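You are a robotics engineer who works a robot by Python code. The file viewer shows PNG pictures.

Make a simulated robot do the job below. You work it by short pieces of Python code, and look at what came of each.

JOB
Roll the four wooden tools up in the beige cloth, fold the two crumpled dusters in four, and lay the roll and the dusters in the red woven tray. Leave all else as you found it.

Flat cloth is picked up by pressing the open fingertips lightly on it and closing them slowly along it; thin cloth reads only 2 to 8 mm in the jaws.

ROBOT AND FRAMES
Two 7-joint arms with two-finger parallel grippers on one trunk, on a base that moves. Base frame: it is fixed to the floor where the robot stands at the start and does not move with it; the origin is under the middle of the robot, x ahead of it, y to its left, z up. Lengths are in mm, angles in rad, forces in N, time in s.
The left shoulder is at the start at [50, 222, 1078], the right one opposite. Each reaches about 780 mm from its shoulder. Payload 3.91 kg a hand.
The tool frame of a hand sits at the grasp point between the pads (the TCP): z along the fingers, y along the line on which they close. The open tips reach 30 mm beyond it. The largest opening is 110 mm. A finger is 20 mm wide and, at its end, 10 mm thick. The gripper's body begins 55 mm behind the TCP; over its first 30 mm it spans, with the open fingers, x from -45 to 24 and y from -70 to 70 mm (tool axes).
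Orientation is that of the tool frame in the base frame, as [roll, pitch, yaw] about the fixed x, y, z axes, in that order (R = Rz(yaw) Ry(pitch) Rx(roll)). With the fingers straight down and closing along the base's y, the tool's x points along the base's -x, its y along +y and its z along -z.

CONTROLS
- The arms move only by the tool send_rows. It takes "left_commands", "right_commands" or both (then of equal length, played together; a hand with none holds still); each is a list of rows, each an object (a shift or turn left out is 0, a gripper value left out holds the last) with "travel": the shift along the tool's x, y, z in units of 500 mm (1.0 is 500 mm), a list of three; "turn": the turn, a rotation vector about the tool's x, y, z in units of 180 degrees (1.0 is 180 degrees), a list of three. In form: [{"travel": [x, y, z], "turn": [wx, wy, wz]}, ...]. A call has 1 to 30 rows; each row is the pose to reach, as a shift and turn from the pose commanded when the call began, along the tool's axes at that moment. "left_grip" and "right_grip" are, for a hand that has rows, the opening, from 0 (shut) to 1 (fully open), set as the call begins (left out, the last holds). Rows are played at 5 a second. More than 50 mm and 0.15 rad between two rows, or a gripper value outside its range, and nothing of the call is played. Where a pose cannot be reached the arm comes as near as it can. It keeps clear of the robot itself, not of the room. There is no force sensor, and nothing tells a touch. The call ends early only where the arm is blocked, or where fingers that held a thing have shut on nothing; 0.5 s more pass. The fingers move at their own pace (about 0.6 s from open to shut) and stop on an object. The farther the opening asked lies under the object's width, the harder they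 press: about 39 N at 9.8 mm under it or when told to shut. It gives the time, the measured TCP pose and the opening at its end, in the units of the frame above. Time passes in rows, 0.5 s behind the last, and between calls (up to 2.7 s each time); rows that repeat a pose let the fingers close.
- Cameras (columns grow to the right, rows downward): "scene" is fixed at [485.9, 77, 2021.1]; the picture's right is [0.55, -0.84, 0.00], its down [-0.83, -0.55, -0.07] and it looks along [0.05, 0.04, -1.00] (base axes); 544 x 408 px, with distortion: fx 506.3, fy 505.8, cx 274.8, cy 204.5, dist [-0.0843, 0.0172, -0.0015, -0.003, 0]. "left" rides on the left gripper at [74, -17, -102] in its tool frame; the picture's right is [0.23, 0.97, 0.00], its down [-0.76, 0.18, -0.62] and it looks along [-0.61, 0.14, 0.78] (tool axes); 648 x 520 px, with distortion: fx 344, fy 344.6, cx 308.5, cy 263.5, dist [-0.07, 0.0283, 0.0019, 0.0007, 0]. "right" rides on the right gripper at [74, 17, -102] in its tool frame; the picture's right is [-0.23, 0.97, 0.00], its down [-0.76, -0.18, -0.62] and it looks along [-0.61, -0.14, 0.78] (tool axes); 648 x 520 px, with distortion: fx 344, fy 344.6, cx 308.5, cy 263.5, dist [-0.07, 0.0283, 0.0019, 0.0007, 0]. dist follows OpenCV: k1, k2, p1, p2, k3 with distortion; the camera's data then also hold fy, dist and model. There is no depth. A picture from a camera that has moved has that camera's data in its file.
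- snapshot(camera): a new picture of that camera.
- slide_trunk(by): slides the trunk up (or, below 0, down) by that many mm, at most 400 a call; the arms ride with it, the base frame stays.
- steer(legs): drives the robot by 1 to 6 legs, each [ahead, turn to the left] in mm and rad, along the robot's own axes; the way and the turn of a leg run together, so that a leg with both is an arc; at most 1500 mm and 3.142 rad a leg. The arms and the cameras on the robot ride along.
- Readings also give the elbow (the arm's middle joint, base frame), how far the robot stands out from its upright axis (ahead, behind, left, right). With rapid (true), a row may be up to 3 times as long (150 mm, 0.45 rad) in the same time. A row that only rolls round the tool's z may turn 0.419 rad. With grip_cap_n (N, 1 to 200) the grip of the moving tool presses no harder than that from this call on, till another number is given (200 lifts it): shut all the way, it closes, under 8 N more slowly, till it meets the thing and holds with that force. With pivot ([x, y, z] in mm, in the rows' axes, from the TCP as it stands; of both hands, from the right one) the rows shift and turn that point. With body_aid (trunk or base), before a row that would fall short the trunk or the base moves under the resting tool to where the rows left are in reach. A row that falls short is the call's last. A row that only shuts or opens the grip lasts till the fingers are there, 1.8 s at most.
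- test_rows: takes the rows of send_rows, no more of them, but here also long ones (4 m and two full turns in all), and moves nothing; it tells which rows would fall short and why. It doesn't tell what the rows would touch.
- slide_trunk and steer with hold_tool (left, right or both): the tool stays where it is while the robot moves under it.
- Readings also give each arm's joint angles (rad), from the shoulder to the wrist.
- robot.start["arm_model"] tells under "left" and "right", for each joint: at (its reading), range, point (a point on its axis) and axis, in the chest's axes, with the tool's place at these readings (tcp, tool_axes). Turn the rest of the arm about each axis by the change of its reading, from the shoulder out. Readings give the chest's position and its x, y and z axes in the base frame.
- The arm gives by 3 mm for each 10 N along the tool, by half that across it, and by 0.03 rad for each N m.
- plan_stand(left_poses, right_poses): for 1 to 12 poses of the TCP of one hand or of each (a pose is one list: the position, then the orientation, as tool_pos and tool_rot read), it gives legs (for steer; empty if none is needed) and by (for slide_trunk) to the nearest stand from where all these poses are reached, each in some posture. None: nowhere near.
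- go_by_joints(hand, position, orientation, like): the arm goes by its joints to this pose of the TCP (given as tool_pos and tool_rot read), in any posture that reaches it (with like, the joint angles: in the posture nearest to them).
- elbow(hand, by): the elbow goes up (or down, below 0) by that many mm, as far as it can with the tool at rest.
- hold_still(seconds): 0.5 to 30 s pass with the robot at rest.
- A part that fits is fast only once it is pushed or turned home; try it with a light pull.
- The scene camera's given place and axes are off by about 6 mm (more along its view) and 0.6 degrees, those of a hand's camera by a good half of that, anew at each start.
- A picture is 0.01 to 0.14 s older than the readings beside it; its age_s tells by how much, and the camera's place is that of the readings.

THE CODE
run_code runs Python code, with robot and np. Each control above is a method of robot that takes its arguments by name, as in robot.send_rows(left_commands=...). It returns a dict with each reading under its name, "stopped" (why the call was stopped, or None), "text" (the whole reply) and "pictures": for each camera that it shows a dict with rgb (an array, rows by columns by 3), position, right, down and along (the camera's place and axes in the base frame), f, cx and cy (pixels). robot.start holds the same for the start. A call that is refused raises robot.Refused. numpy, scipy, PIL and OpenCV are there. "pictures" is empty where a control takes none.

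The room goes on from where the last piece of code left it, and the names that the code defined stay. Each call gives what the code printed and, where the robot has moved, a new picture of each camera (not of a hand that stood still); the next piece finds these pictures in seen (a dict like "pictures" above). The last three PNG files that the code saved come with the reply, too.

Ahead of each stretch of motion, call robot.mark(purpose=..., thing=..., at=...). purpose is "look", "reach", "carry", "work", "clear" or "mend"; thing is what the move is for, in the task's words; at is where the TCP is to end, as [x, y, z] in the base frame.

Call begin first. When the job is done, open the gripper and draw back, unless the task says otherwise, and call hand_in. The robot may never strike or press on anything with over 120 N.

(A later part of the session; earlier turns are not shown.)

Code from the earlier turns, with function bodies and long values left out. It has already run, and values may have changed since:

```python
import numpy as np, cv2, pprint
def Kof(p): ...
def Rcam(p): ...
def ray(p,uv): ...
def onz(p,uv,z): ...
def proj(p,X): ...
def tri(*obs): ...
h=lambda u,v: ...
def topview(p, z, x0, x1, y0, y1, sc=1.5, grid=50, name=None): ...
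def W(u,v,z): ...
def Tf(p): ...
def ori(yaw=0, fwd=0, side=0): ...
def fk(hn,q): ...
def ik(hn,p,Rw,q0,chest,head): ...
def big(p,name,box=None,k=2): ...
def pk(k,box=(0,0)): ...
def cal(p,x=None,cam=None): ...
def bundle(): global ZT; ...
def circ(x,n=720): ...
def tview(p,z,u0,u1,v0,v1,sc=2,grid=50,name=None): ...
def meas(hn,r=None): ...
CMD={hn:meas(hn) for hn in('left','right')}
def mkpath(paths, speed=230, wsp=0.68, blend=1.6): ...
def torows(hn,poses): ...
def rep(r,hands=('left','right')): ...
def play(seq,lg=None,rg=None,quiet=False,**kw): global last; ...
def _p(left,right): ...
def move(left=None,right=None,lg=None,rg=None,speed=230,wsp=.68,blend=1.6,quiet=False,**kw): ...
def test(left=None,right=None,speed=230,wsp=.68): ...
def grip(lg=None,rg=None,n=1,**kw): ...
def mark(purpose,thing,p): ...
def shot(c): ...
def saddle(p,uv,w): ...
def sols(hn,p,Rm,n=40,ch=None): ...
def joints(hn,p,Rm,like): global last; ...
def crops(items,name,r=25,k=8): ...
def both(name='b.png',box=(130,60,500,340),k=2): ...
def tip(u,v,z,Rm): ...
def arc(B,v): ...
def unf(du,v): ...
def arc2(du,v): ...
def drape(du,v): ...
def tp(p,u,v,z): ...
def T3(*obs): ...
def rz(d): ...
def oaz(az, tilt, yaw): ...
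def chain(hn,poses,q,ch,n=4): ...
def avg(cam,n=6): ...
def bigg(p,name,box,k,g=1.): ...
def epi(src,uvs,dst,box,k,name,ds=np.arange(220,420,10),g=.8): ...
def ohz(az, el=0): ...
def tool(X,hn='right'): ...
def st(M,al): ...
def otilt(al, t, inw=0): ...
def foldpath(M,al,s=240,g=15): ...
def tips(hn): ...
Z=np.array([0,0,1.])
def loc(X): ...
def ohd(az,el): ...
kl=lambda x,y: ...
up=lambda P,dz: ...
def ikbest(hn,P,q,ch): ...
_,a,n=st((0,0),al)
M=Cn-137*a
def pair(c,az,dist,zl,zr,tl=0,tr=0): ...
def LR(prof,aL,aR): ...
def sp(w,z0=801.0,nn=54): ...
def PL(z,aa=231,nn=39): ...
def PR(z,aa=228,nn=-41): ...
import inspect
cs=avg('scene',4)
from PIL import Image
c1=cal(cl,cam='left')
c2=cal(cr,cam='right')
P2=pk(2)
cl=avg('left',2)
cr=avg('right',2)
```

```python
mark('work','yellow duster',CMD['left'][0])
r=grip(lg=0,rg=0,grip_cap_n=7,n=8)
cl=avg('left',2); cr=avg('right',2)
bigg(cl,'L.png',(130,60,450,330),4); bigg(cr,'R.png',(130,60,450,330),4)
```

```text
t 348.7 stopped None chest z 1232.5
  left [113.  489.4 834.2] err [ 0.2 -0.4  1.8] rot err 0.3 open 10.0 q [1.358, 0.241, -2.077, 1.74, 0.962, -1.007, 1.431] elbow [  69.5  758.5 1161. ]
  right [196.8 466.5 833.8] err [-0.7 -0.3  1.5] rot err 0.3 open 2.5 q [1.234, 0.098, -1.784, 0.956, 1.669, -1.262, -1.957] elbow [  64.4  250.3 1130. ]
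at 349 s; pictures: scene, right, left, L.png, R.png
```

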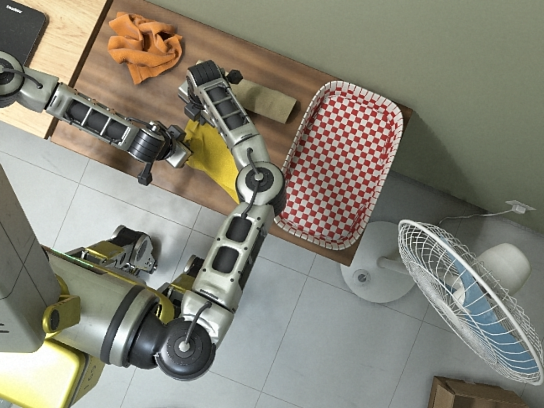

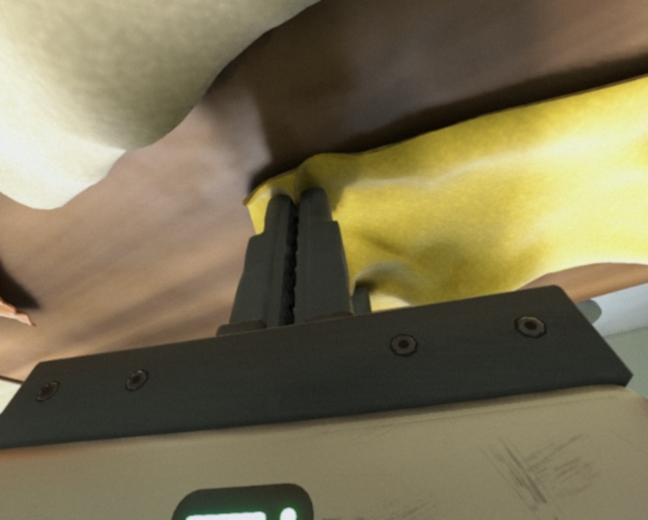

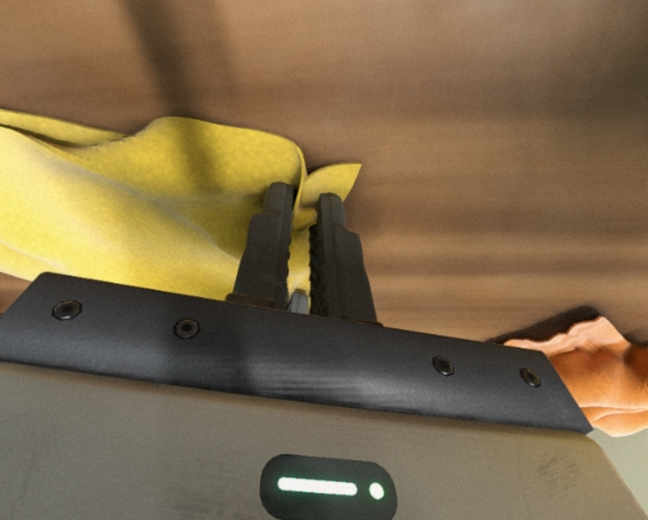

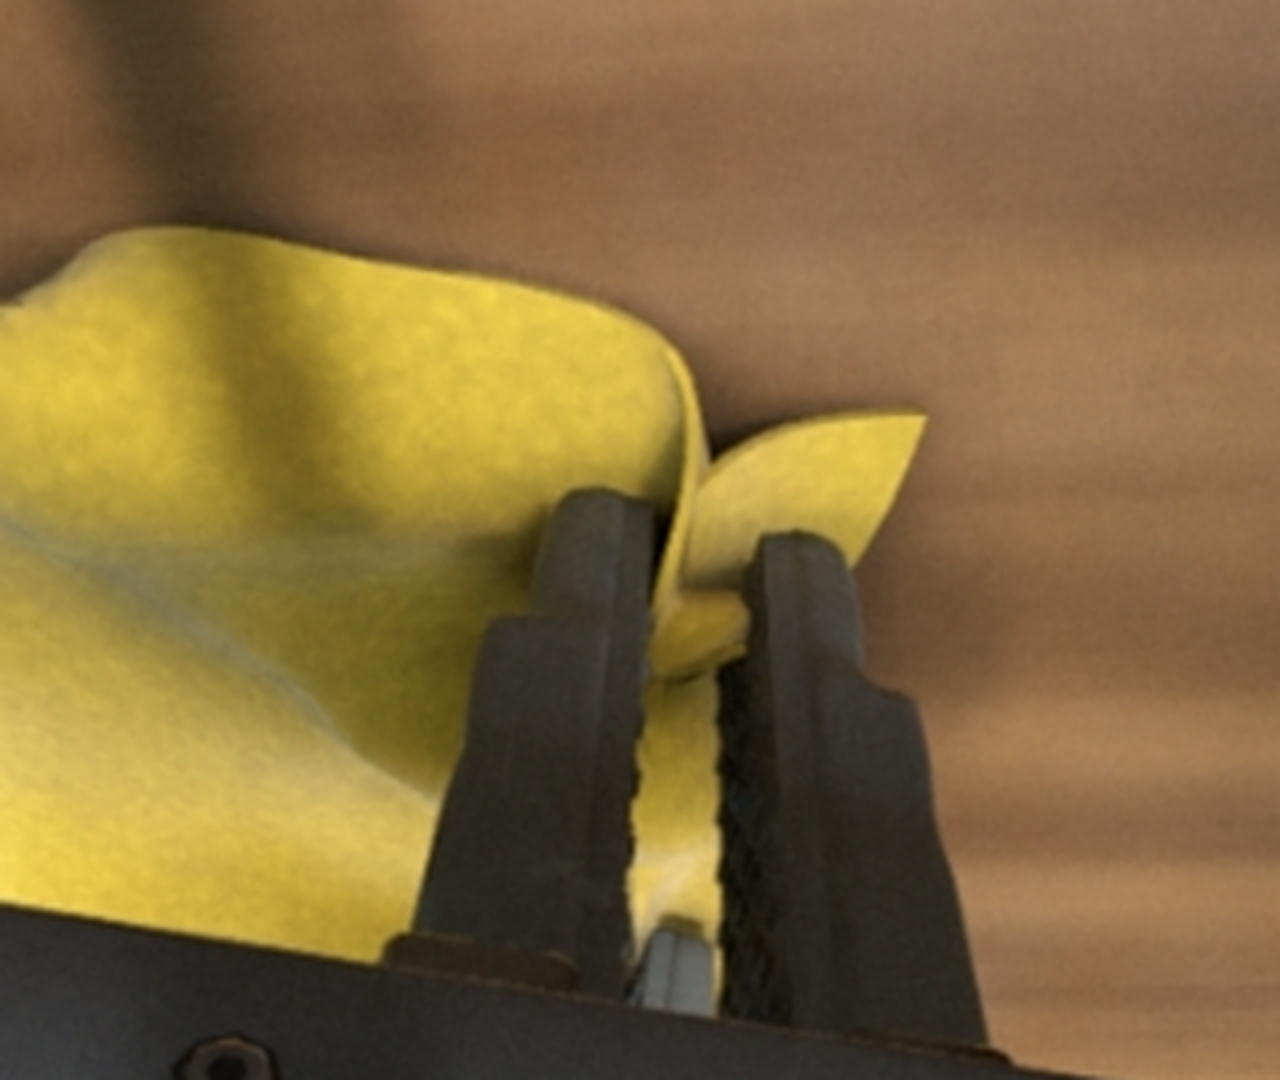

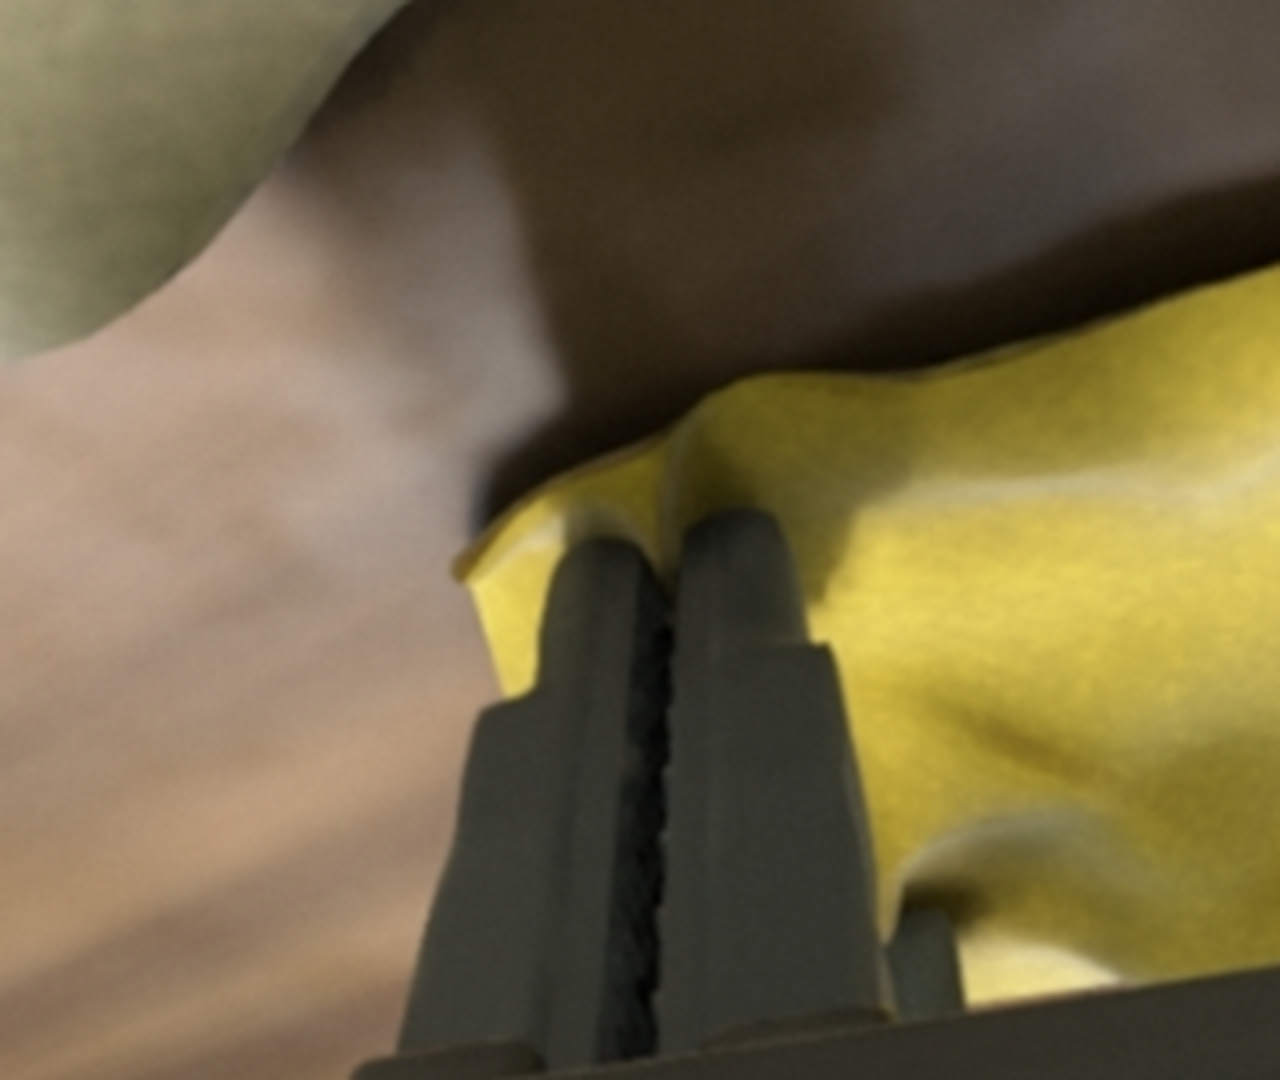

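```python
r=grip(lg=0,rg=0,grip_cap_n=22,n=2)
mark('work','yellow duster',PL(880,150,33)[0])
r=move(left=[PL(825,205,39),PL(880,150,33)],right=[PR(825,213,-34),PR(880,158,-40)],speed=90)
cl=avg('left',2); cr=avg('right',2); cs=avg('scene',3)
bigg(cl,'L.png',(0,0,648,400),2); bigg(cr,'R.png',(0,0,648,400),2); bigg(cs,'S.png',(120,70,320,250),6)
```

```text
t 349.8 stopped None chest z 1232.5
  left [113.3 489.8 834.4] err [ 0.6 -0.   2. ] rot err 0.4 open 3.8 q [1.358, 0.244, -2.075, 1.742, 0.956, -1.005, 1.435] elbow [  68.6  759.7 1161. ]
  right [196.8 466.6 833.9] err [-0.7 -0.2  1.6] rot err 0.3 open 2.2 q [1.234, 0.098, -1.784, 0.956, 1.67, -1.262, -1.958] elbow [  64.4  250.3 1130. ]
t 351.9 stopped None chest z 1232.8
  left [ 96.3 428.9 909.3] err [-0.5  0.4  0.2] rot err 0.2 open 3.8 q [1.466, 0.105, -1.941, 1.791, 1.115, -1.175, 1.491] elbow [  79.8  716.8 1195. ]
  right [180.9 405.2 909.1] err [-0.7 -0.3 -0. ] rot err 0.3 open 2.2 q [1.391, 0.389, -1.766, 1.372, 1.7, -1.335, -1.843] elbow [  62.3  165.2 1178. ]
at 352 s; pictures: scene, right, left, L.png, R.png, S.png
```

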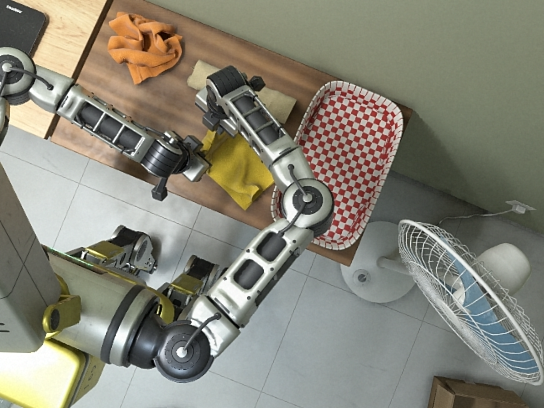

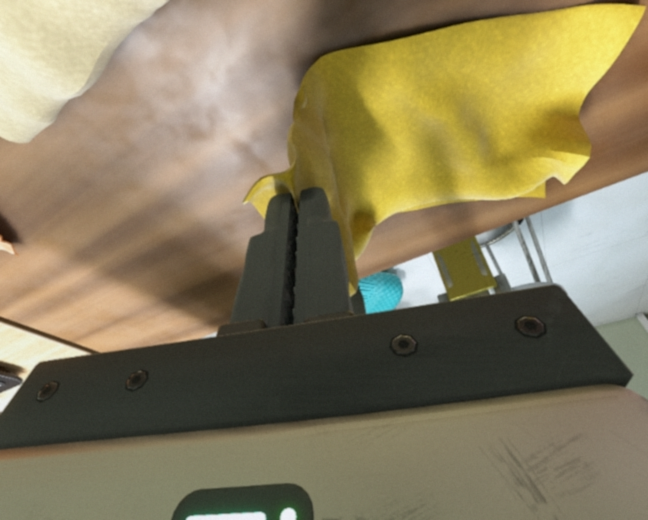

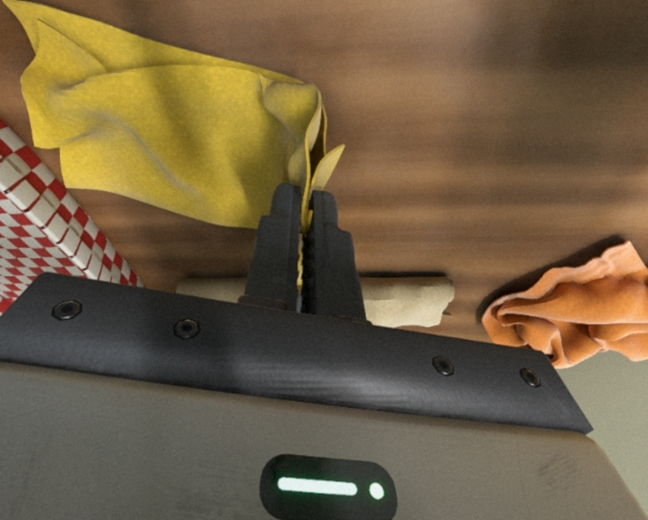

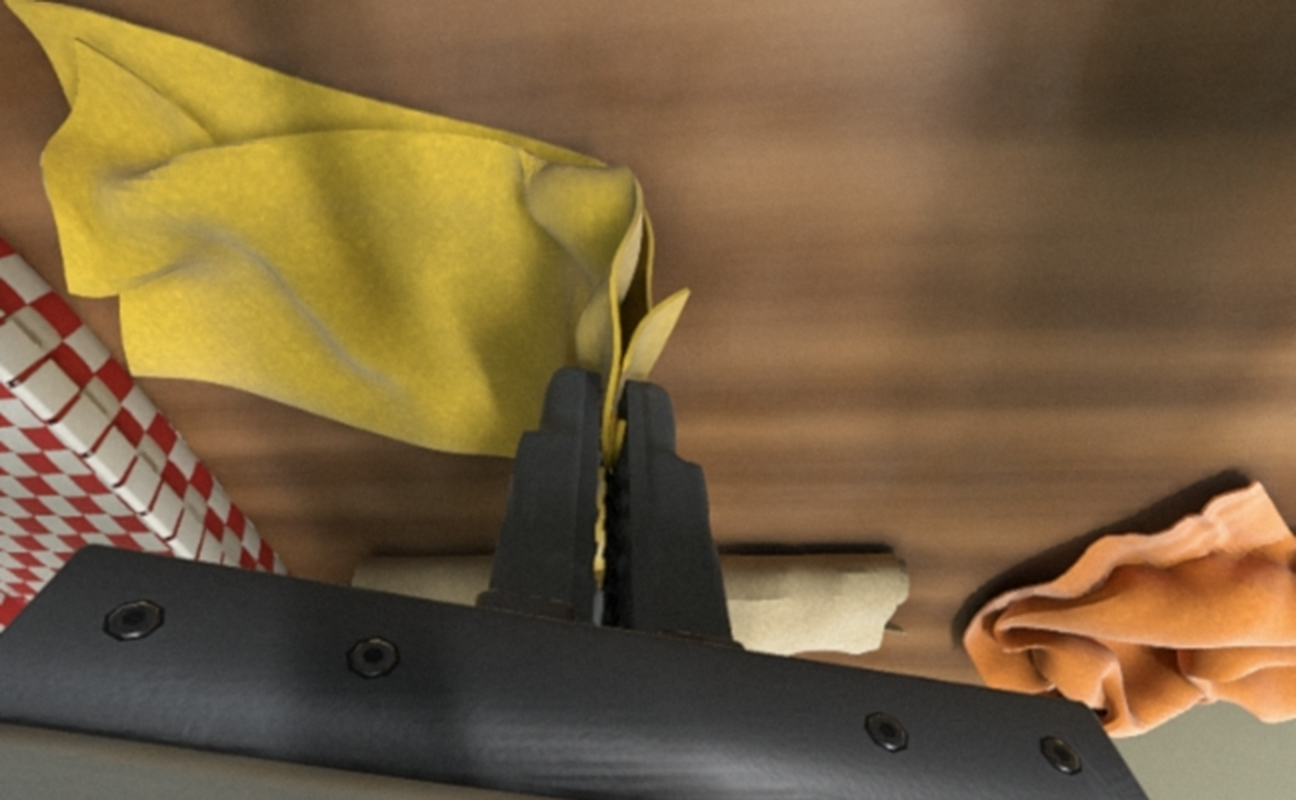

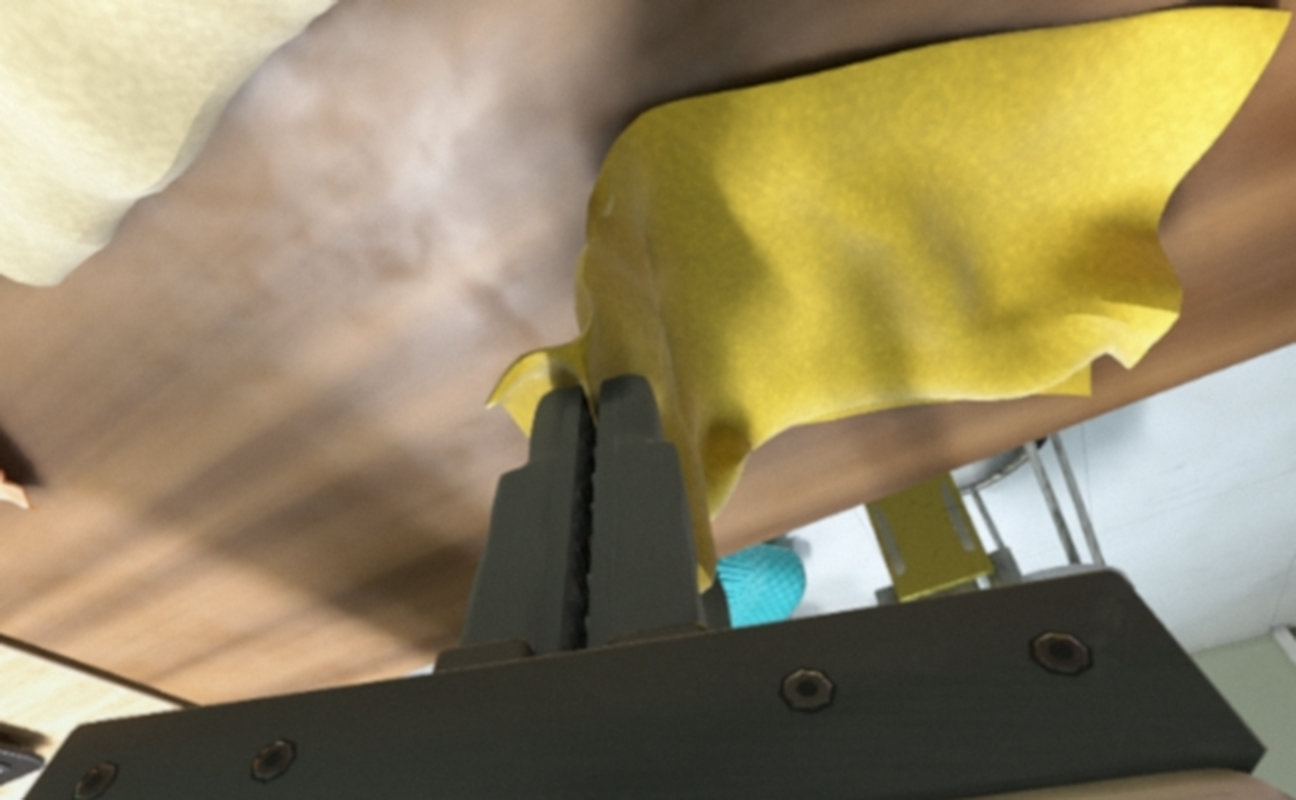

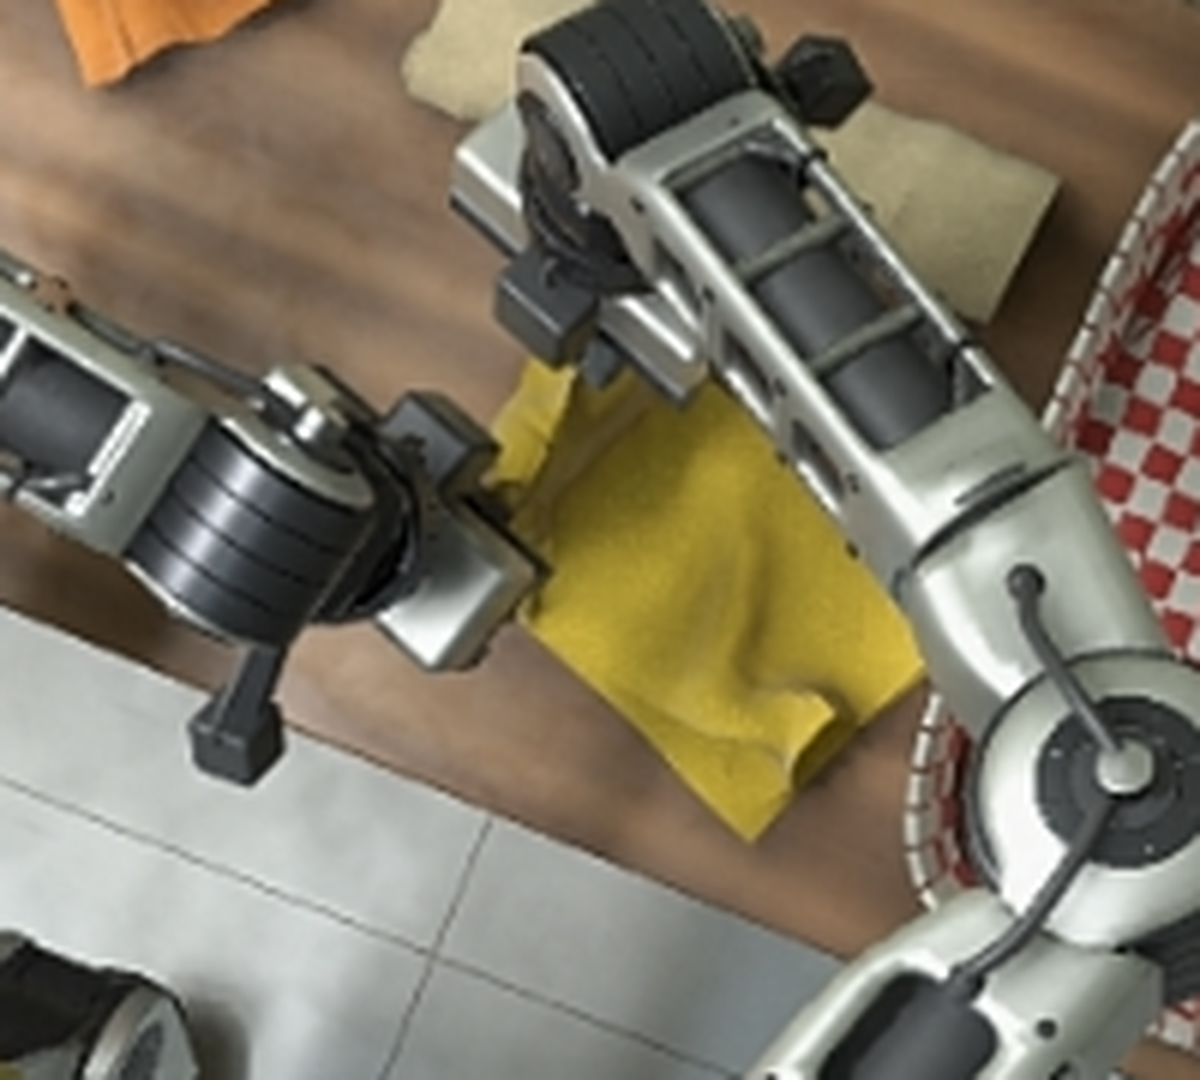

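```python
c1=cal(cl,cam='left'); c2=cal(cr,cam='right'); c0=cal(cs,cam='scene')
P6=pk(6,(120,70))
def L3(*o):
    X,r=tri(*o); return loc(Tf(X)),r
print('bot corner',L3((c1,P2(4,1)),(c2,P2(1090,395)),(c0,P6(752,842))))
print('top corner',L3((c1,P2(76,38)),(c2,P2(1130,368)),(c0,P6(790,775))))
print('loop right',L3((c1,P2(131,376)),(c2,P2(1291,11))))
print('bot left corner',L3((c1,P2(690,288)),(c1,P2(690,288))) if 0 else '')
for q in [(4,1),(100,12),(200,42),(300,77),(400,103),(500,128),(600,162)]: print('free',loc(Tf(onz(c1,P2(*q),802))))
for q in [(1291,11),(1190,7),(1060,27),(940,42),(800,76),(700,96),(650,108)]: print('fold',loc(Tf(onz(c2,P2(*q),806))))
for q in [(752,842),(800,790),(860,722),(920,672)]: print('end',loc(Tf(onz(c0,P6(*q),802))))
```

```text
bot corner (array([ -7.8,  58.3, 809.5]), [0.8, 1.5, 0.8])
top corner (array([ -4.5,  39.9, 808.9]), [13.6, 9.8, 12.4])
loop right (array([-14.4, -58.3, 811.1]), [1.7, 1.7])
bot left corner 
free [-14.8  54.7 802. ]
free [  8.2  58.3 802. ]
free [ 31.6  57.5 802. ]
free [ 56.   55.2 802. ]
free [ 81.8  54.9 802. ]
free [108.2  54.9 802. ]
free [135.8  52.8 802. ]
fold [-16.4 -56.5 806. ]
fold [  7.2 -63.1 806. ]
fold [ 36.1 -65.8 806. ]
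fold [ 63.8 -68.7 806. ]
fold [ 96.7 -68.4 806. ]
fold [121.  -69.3 806. ]
fold [133.4 -69.3 806. ]
end [ -8.   57.9 802. ]
end [ -8.2  29.4 802. ]
end [ -7.6  -7.1 802. ]
end [-11.9 -38.4 802. ]
at 352 s; pictures: none, as the robot has not moved
```

```python
def QL(aa,nn,z,t): return tip(*(M+aa*a+nn*n+z*Z),otilt(160,t,-14))
def QR(aa,nn,z,t): return tip(*(M+aa*a+nn*n+z*Z),otilt(340,-t,-14))
pth=[(115,886,6),(80,870,13),(55,842,18),(42,818,20)]
Lp=[QL(x,32,z,t) for x,z,t in pth]; Rp=[QR(x+2,-41,z,t) for x,z,t in pth]
print(loc(Tf(Lp[-1][0]))-loc(Tf(Lp[-1][0]+30*Lp[-1][1][:,2])), loc(Tf(Rp[-1][0]))-loc(Tf(Rp[-1][0]+30*Rp[-1][1][:,2])))
r=test(left=Lp,right=Rp); print(r['text'][:400])
```

```text
[-10.    7.3  27.4] [-10.   -7.3  27.4]
5 rows: left hand would fall short: row 4, 5 (row 4: the arm would meet the robot's body; short by 10.0 mm and 0.017 rad; no clear posture reaches the last pose from here; it does with the tool turned by [-0.244, 0.07, -0.052] rad about the base axes; with body_aid the robot looks for a place from which the rows are in reach)
left hand would fall short: row 4, 5 (row 4: the arm would meet the robot's body; short by 10.0 mm and 0.017 rad; no clear posture reaches the last pose from here; it does with the tool turned by [-0.244, 0.07, -0.052] rad about the base axes; with body_aid the robot looks for a place from which the rows are in reach)
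at 352 s; pictures: scene
```

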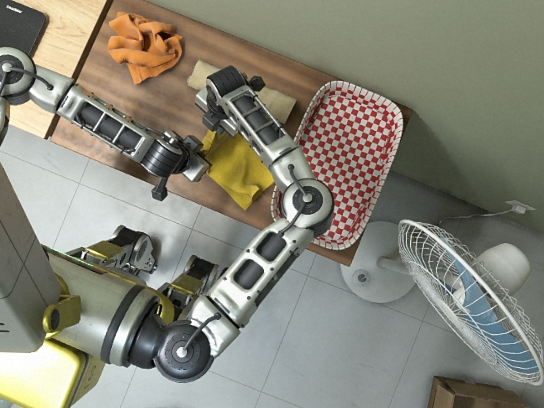

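```python
for tl in (10,6,3,0):
    Lp=[QL(x,32,z,t*tl/20) for x,z,t in pth]; Rp=[QR(x+2,-41,z,t*.75) for x,z,t in pth]
    r=test(left=Lp,right=Rp); print(tl,r['text'][:200])
    r=test(left=Lp+[QL(-5,32,815,tl)],right=Rp+[Rp[-1]]); print('   wipe',r['text'][:200])
```

```text
5 rows: every row is in reach
10 every row is in reach
6 rows: left hand would fall short: row 5, 6 (row 5: the arm would meet the robot's body; short by 21.0 mm and 0.0 rad; no clear posture reaches the last pose from here; it does with the tool turned by [-0.244, 0.052, -0.07] rad about the base axes; with body_aid the robot looks for a place from which the rows are in reach)
   wipe left hand would fall short: row 5, 6 (row 5: the arm would meet the robot's body; short by 21.0 mm and 0.0 rad; no clear posture reaches the last pose from here; it does with the tool turned by [-0.24
5 rows: every row is in reach
6 every row is in reach
6 rows: left hand would fall short: row 5, 6 (row 5: the arm would meet the robot's body; short by 6.0 mm and 0.0 rad; no clear posture reaches the last pose from here; it does with the tool turned by [-0.244, 0.052, -0.07] rad about the base axes; with body_aid the robot looks for a place from which the rows are in reach)
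   wipe left hand would fall short: row 5, 6 (row 5: the arm would meet the robot's body; short by 6.0 mm and 0.0 rad; no clear posture reaches the last pose from here; it does with the tool turned by [-0.244
5 rows: every row is in reach
3 every row is in reach
6 rows: left hand would fall short: row 6 (row 6: the arm would meet the robot's body; short by 9.0 mm and 0.0 rad; the last pose is in reach with the trunk moved by -50.0 mm; with body_aid the robot looks for a place from which the rows are in reach)
   wipe left hand would fall short: row 6 (row 6: the arm would meet the robot's body; short by 9.0 mm and 0.0 rad; the last pose is in reach with the trunk moved by -50.0 mm; with body_aid the robot looks fo
5 rows: every row is in reach
0 every row is in reach
6 rows: every row is in reach
   wipe every row is in reach
at 352 s; pictures: scene
```

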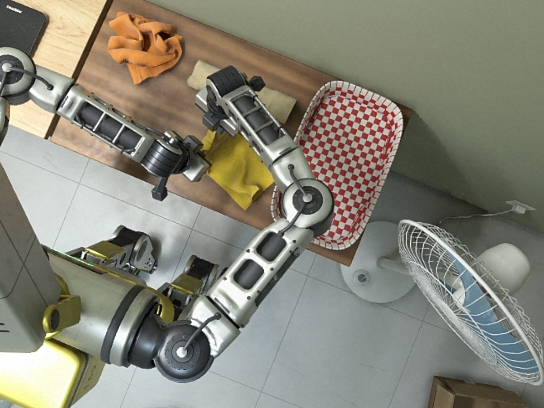

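```python
Lp=[QL(x,32,z,t*.4) for x,z,t in pth]; Rp=[QR(x+2,-41,z,t*.5) for x,z,t in pth]
mark('work','yellow duster',Lp[-1][0])
r=move(left=Lp,right=Rp,speed=100)
def look3(boxL=(0,0,648,400),boxR=(0,0,648,400),boxS=(120,70,320,250),kS=6,kh=2):
    global cl,cr,cs,c0,c1,c2
    cl=avg('left',2); cr=avg('right',2); cs=avg('scene',3)
    c1=cal(cl,cam='left'); c2=cal(cr,cam='right'); c0=cal(cs,cam='scene')
    bigg(cl,'L.png',boxL,kh); bigg(cr,'R.png',boxR,kh); bigg(cs,'S.png',boxS,kS)
look3()
```

```text
t 354.4 stopped None chest z 1232.8
  left [ 59.  322.8 847.5] err [-0.2  0.4  0.7] rot err 0.2 open 3.8 q [1.182, -0.344, -1.936, 1.288, 0.995, -1.363, 1.447] elbow [  35.5  586.9 1122.1]
  right [141.2 292.5 846.3] err [-0.6 -0.9 -0.4] rot err 0.4 open 2.2 q [1.243, 0.791, -1.794, 1.581, 1.641, -1.075, -2.091] elbow [  -6.3   62.3 1157. ]
at 354 s; pictures: scene, right, left, L.png, R.png, S.png
```

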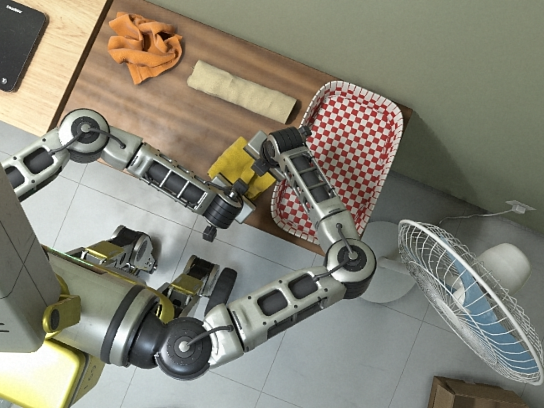

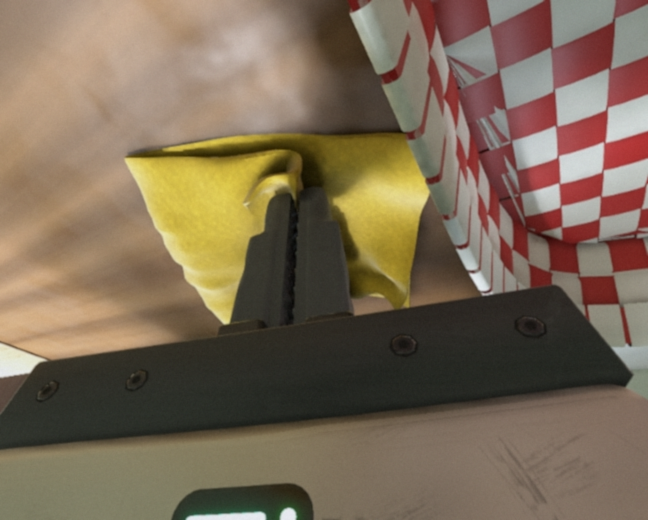

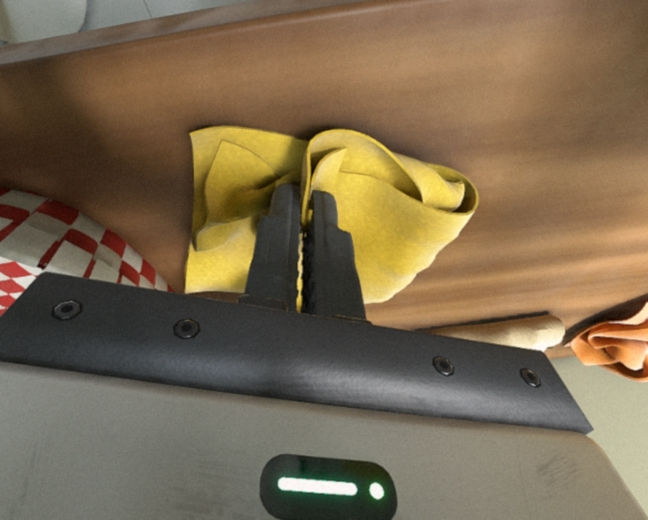

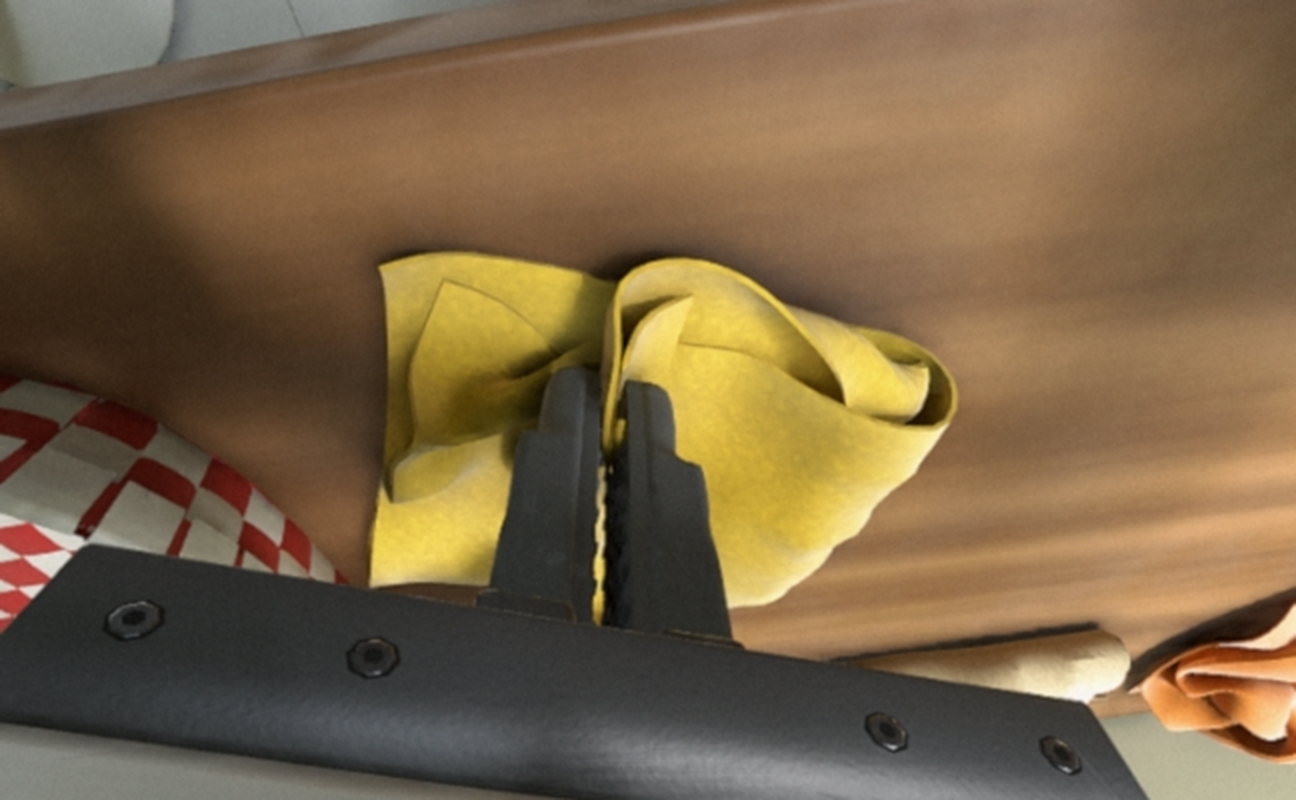

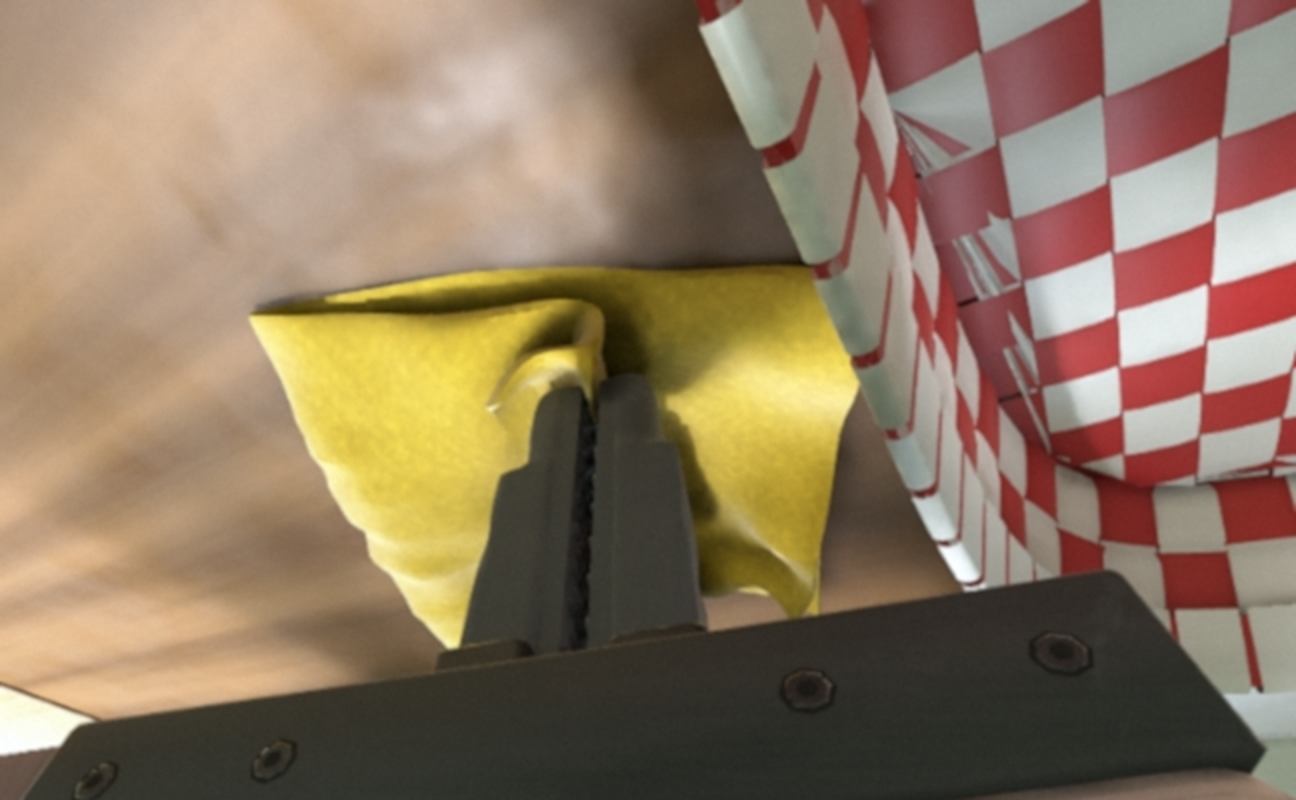

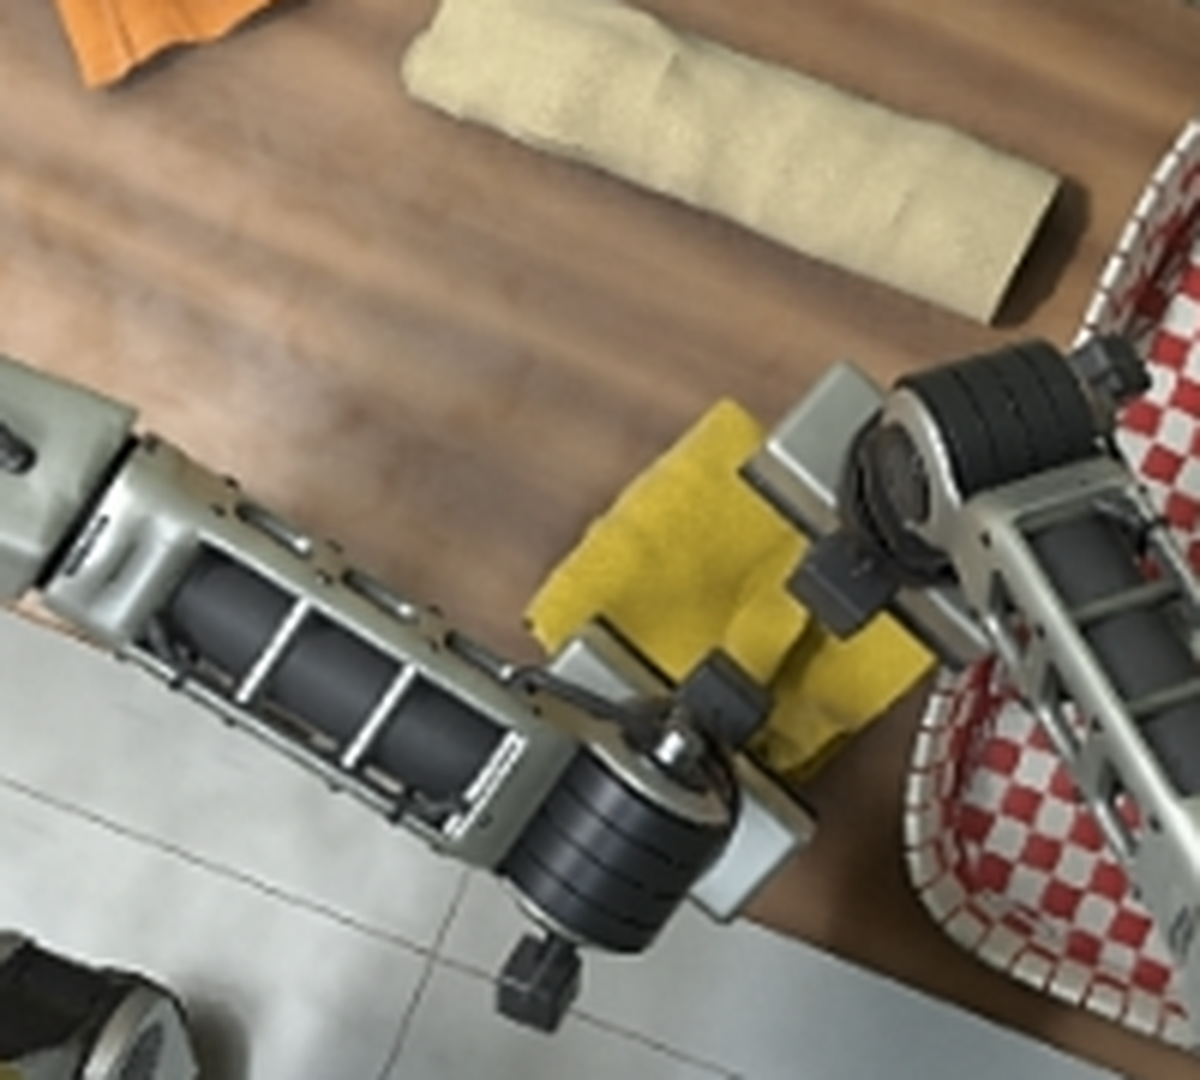

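```python
print('fold near',L3((c1,P2(955,400)),(c0,P6(527,620))))
print('fold far',L3((c2,P2(251,315)),(c0,P6(727,400))))
print('bot corner',loc(Tf(onz(c1,P2(379,266),806))))
print('2nd corner',loc(Tf(onz(c1,P2(444,280),812))))
for q in [(390,450),(370,580)]: print(loc(Tf(onz(c1,P2(*q),803))))
for q in [(858,390),(835,450),(820,600),(800,267),(600,267)]: print(loc(Tf(onz(c2,P2(*q),804))))
```

```text
fold near (array([116.5,  52.5, 820.9]), [0.2, 0.2])
fold far (array([120.2, -67.5, 802.3]), [0.8, 0.8])
bot corner [ -8.2  54.9 806. ]
2nd corner [  4.5  57.8 812. ]
[ -8.2  -1.1 803. ]
[-16.9 -65.5 803. ]
[-13.5 -30.3 804. ]
[ -9.1 -11.2 804. ]
[ -6.7  60.  804. ]
[ -1.4 -62.5 804. ]
[ 36.2 -67.6 804. ]
at 354 s; pictures: none, as the robot has not moved
```

```python
mark('work','yellow duster',QL(36,32,819,6)[0])
r=play({'left':[QL(39,32,818,7),QL(36,32,819,6)]},lg=44,rg=None,grip_cap_n=200) if 0 else None
```

```text
at 354 s; pictures: none, as the robot has not moved
```

```python
r=play({'left':[QL(39,32,818,7),QL(35,32,819,5),QL(35,32,819,5)]},lg=46)
look3()
```

```text
t 355.2 stopped None chest z 1232.8
  left [ 57.2 317.  848.4] err [-0.2 -0.2  0.4] rot err 0.3 open 46.0 q [1.176, -0.33, -1.918, 1.3, 0.99, -1.333, 1.45] elbow [  36.2  590.8 1121. ]
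at 355 s; pictures: scene, left, L.png, R.png, S.png
```

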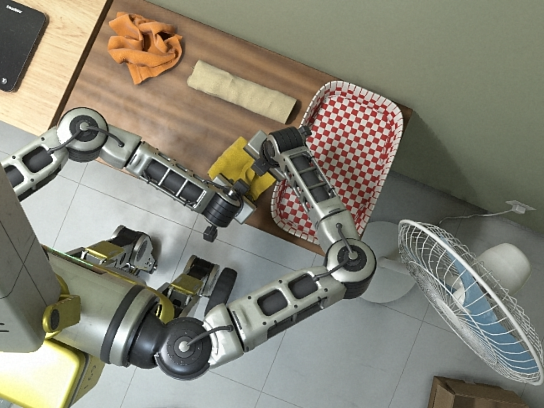

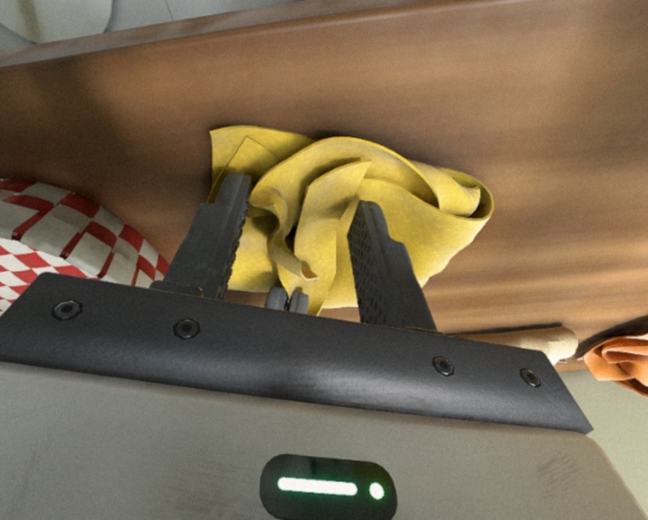

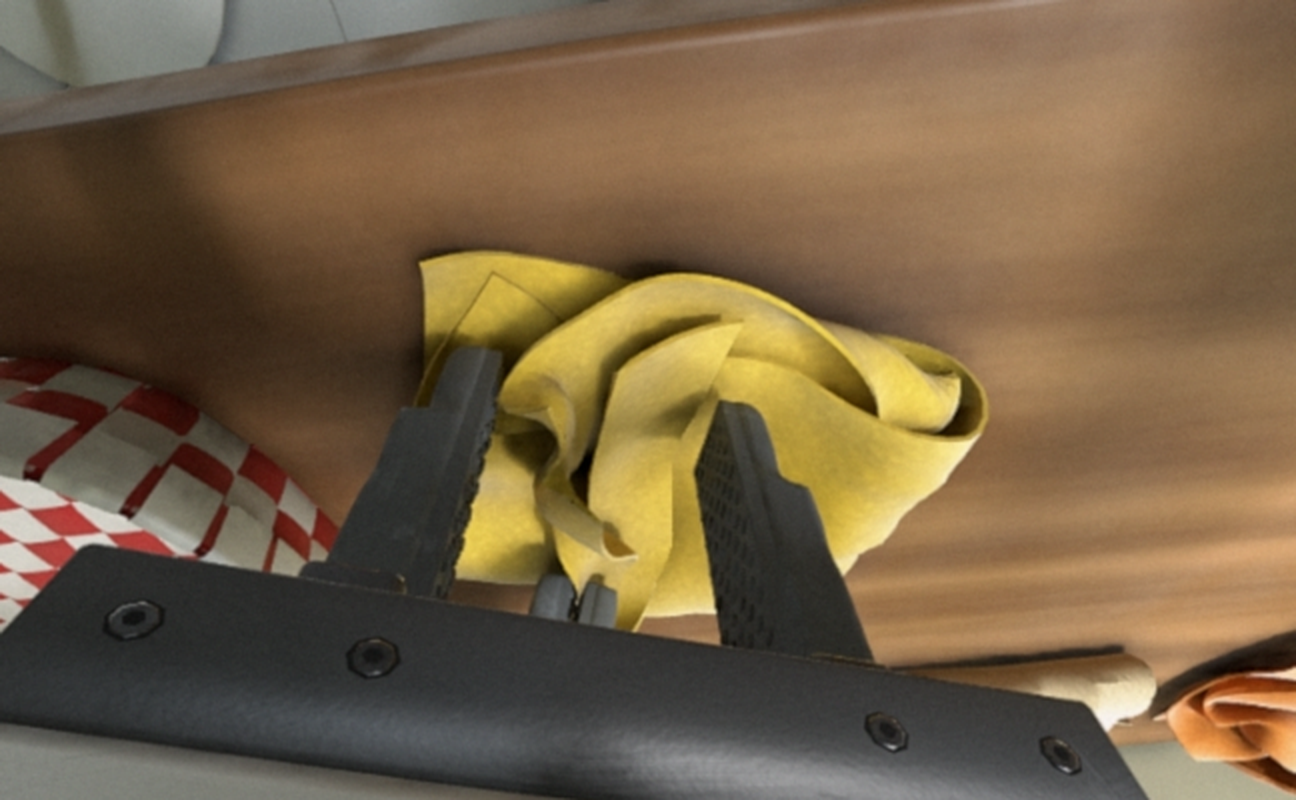

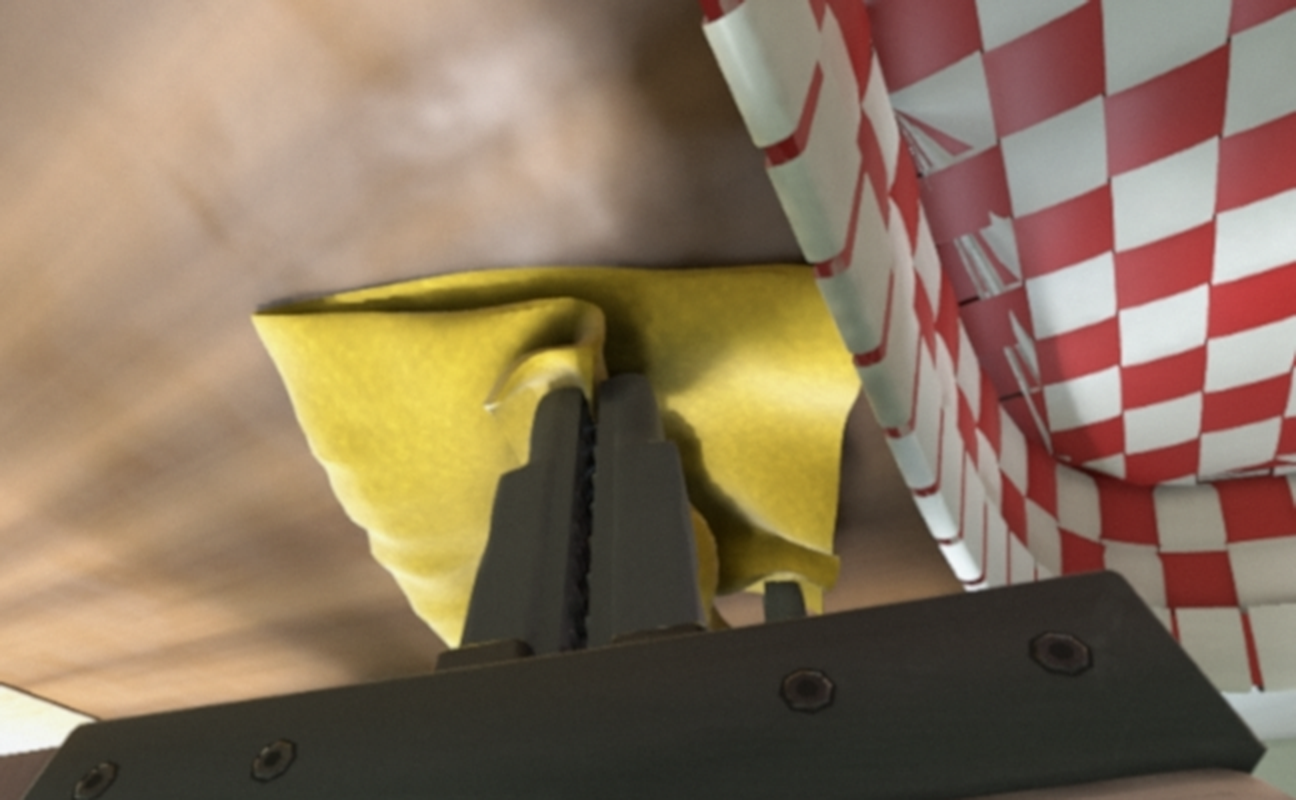

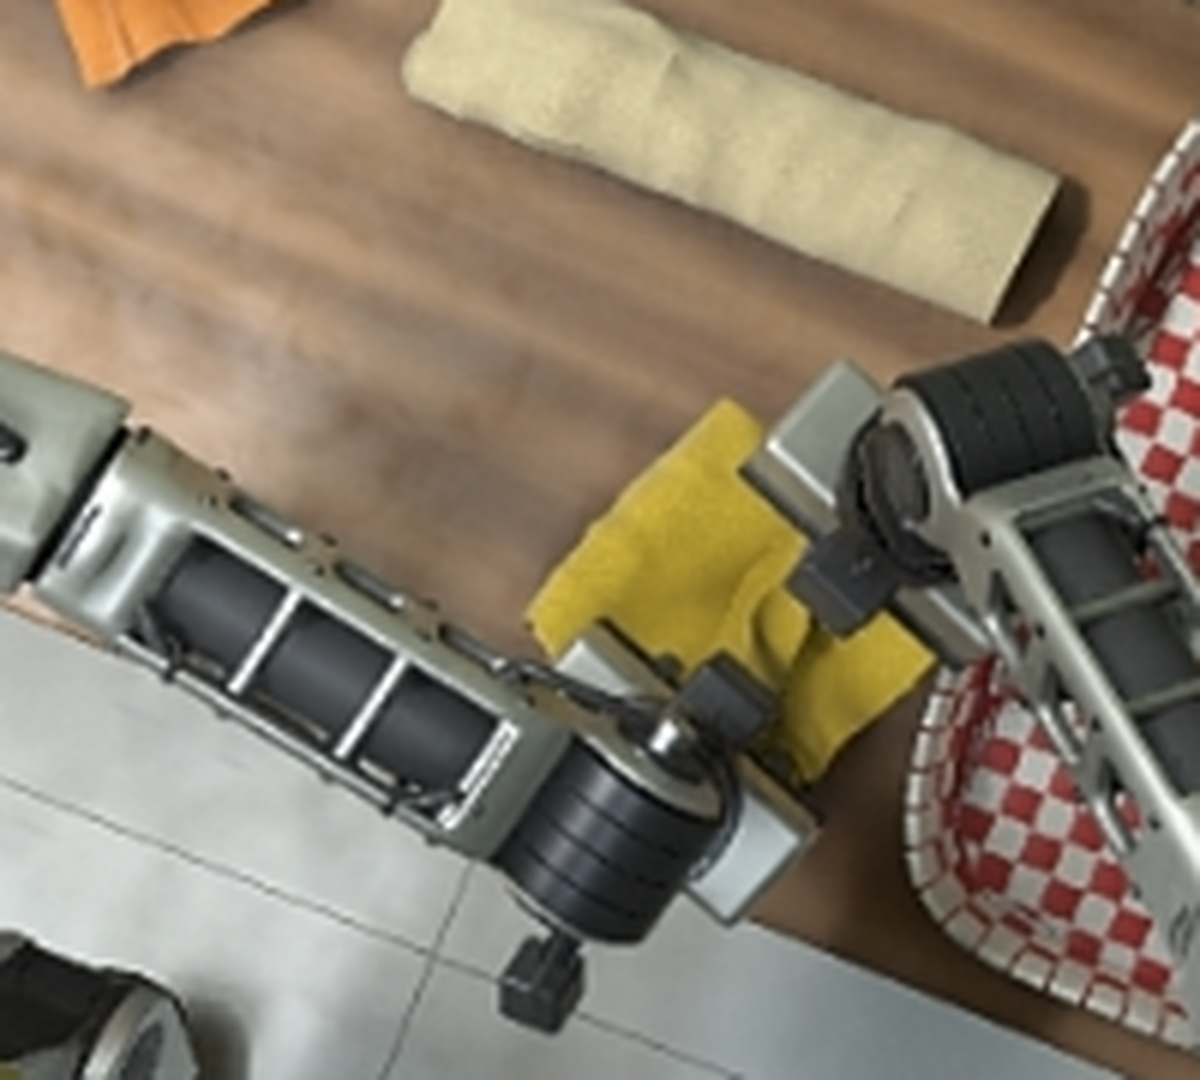

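```python
for q in [(1075,345),(942,668),(915,750),(905,830),(912,880),(935,925),(1000,985)]:
    X=Tf(onz(c0,P6(*q),838)); print(X,loc(X))
for q,z in [((742,322),820),((700,400),820),((612,375),822),((590,480),822),((505,385),815),((635,555),835)]:
    print(q,loc(Tf(onz(c1,P2(*q),z))))
```

```text
[255.2 239.8 838. ] [  27.4 -173.1  838. ]
[116.5 240.1 838. ] [-19.7 -42.7 838. ]
[ 82.6 237.8 838. ] [-33.5 -11.7 838. ]
[ 52.1 229.5 838. ] [-51.7  14.2 838. ]
[ 35.  219.6 838. ] [-66.9  26.9 838. ]
[ 22.1 204.7 838. ] [-85.3  33.9 838. ]
[ 10.  172.3 838. ] [-119.8   34.2  838. ]
(742, 322) [ 53.3  63.3 820. ]
(700, 400) [ 51.6  42.4 820. ]
(612, 375) [ 31.2  47.3 822. ]
(590, 480) [ 33.   14.7 822. ]
(505, 385) [ 10.5  34.3 815. ]
(635, 555) [ 45.9   4.2 835. ]
at 355 s; pictures: none, as the robot has not moved
```

```python
Lp=[QL(24,33,817,3),QL(8,34,820,0),QL(-6,35,817,-2),QL(-14,35,811,-3)]
print(test(left=Lp)['text'][:150])
mark('work','yellow duster',Lp[-1][0])
r=move(left=Lp,speed=50)
look3()
```

```text
3 rows: every row is in reach
every row is in reach
t 356.9 stopped None chest z 1232.8
  left [ 38.8 276.3 840.3] err [-0.4  0.4  0.2] rot err 0.3 open 46.0 q [1.101, -0.38, -1.89, 1.22, 0.953, -1.225, 1.449] elbow [  22.2  576.2 1105. ]
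at 357 s; pictures: scene, left, L.png, R.png, S.png
```

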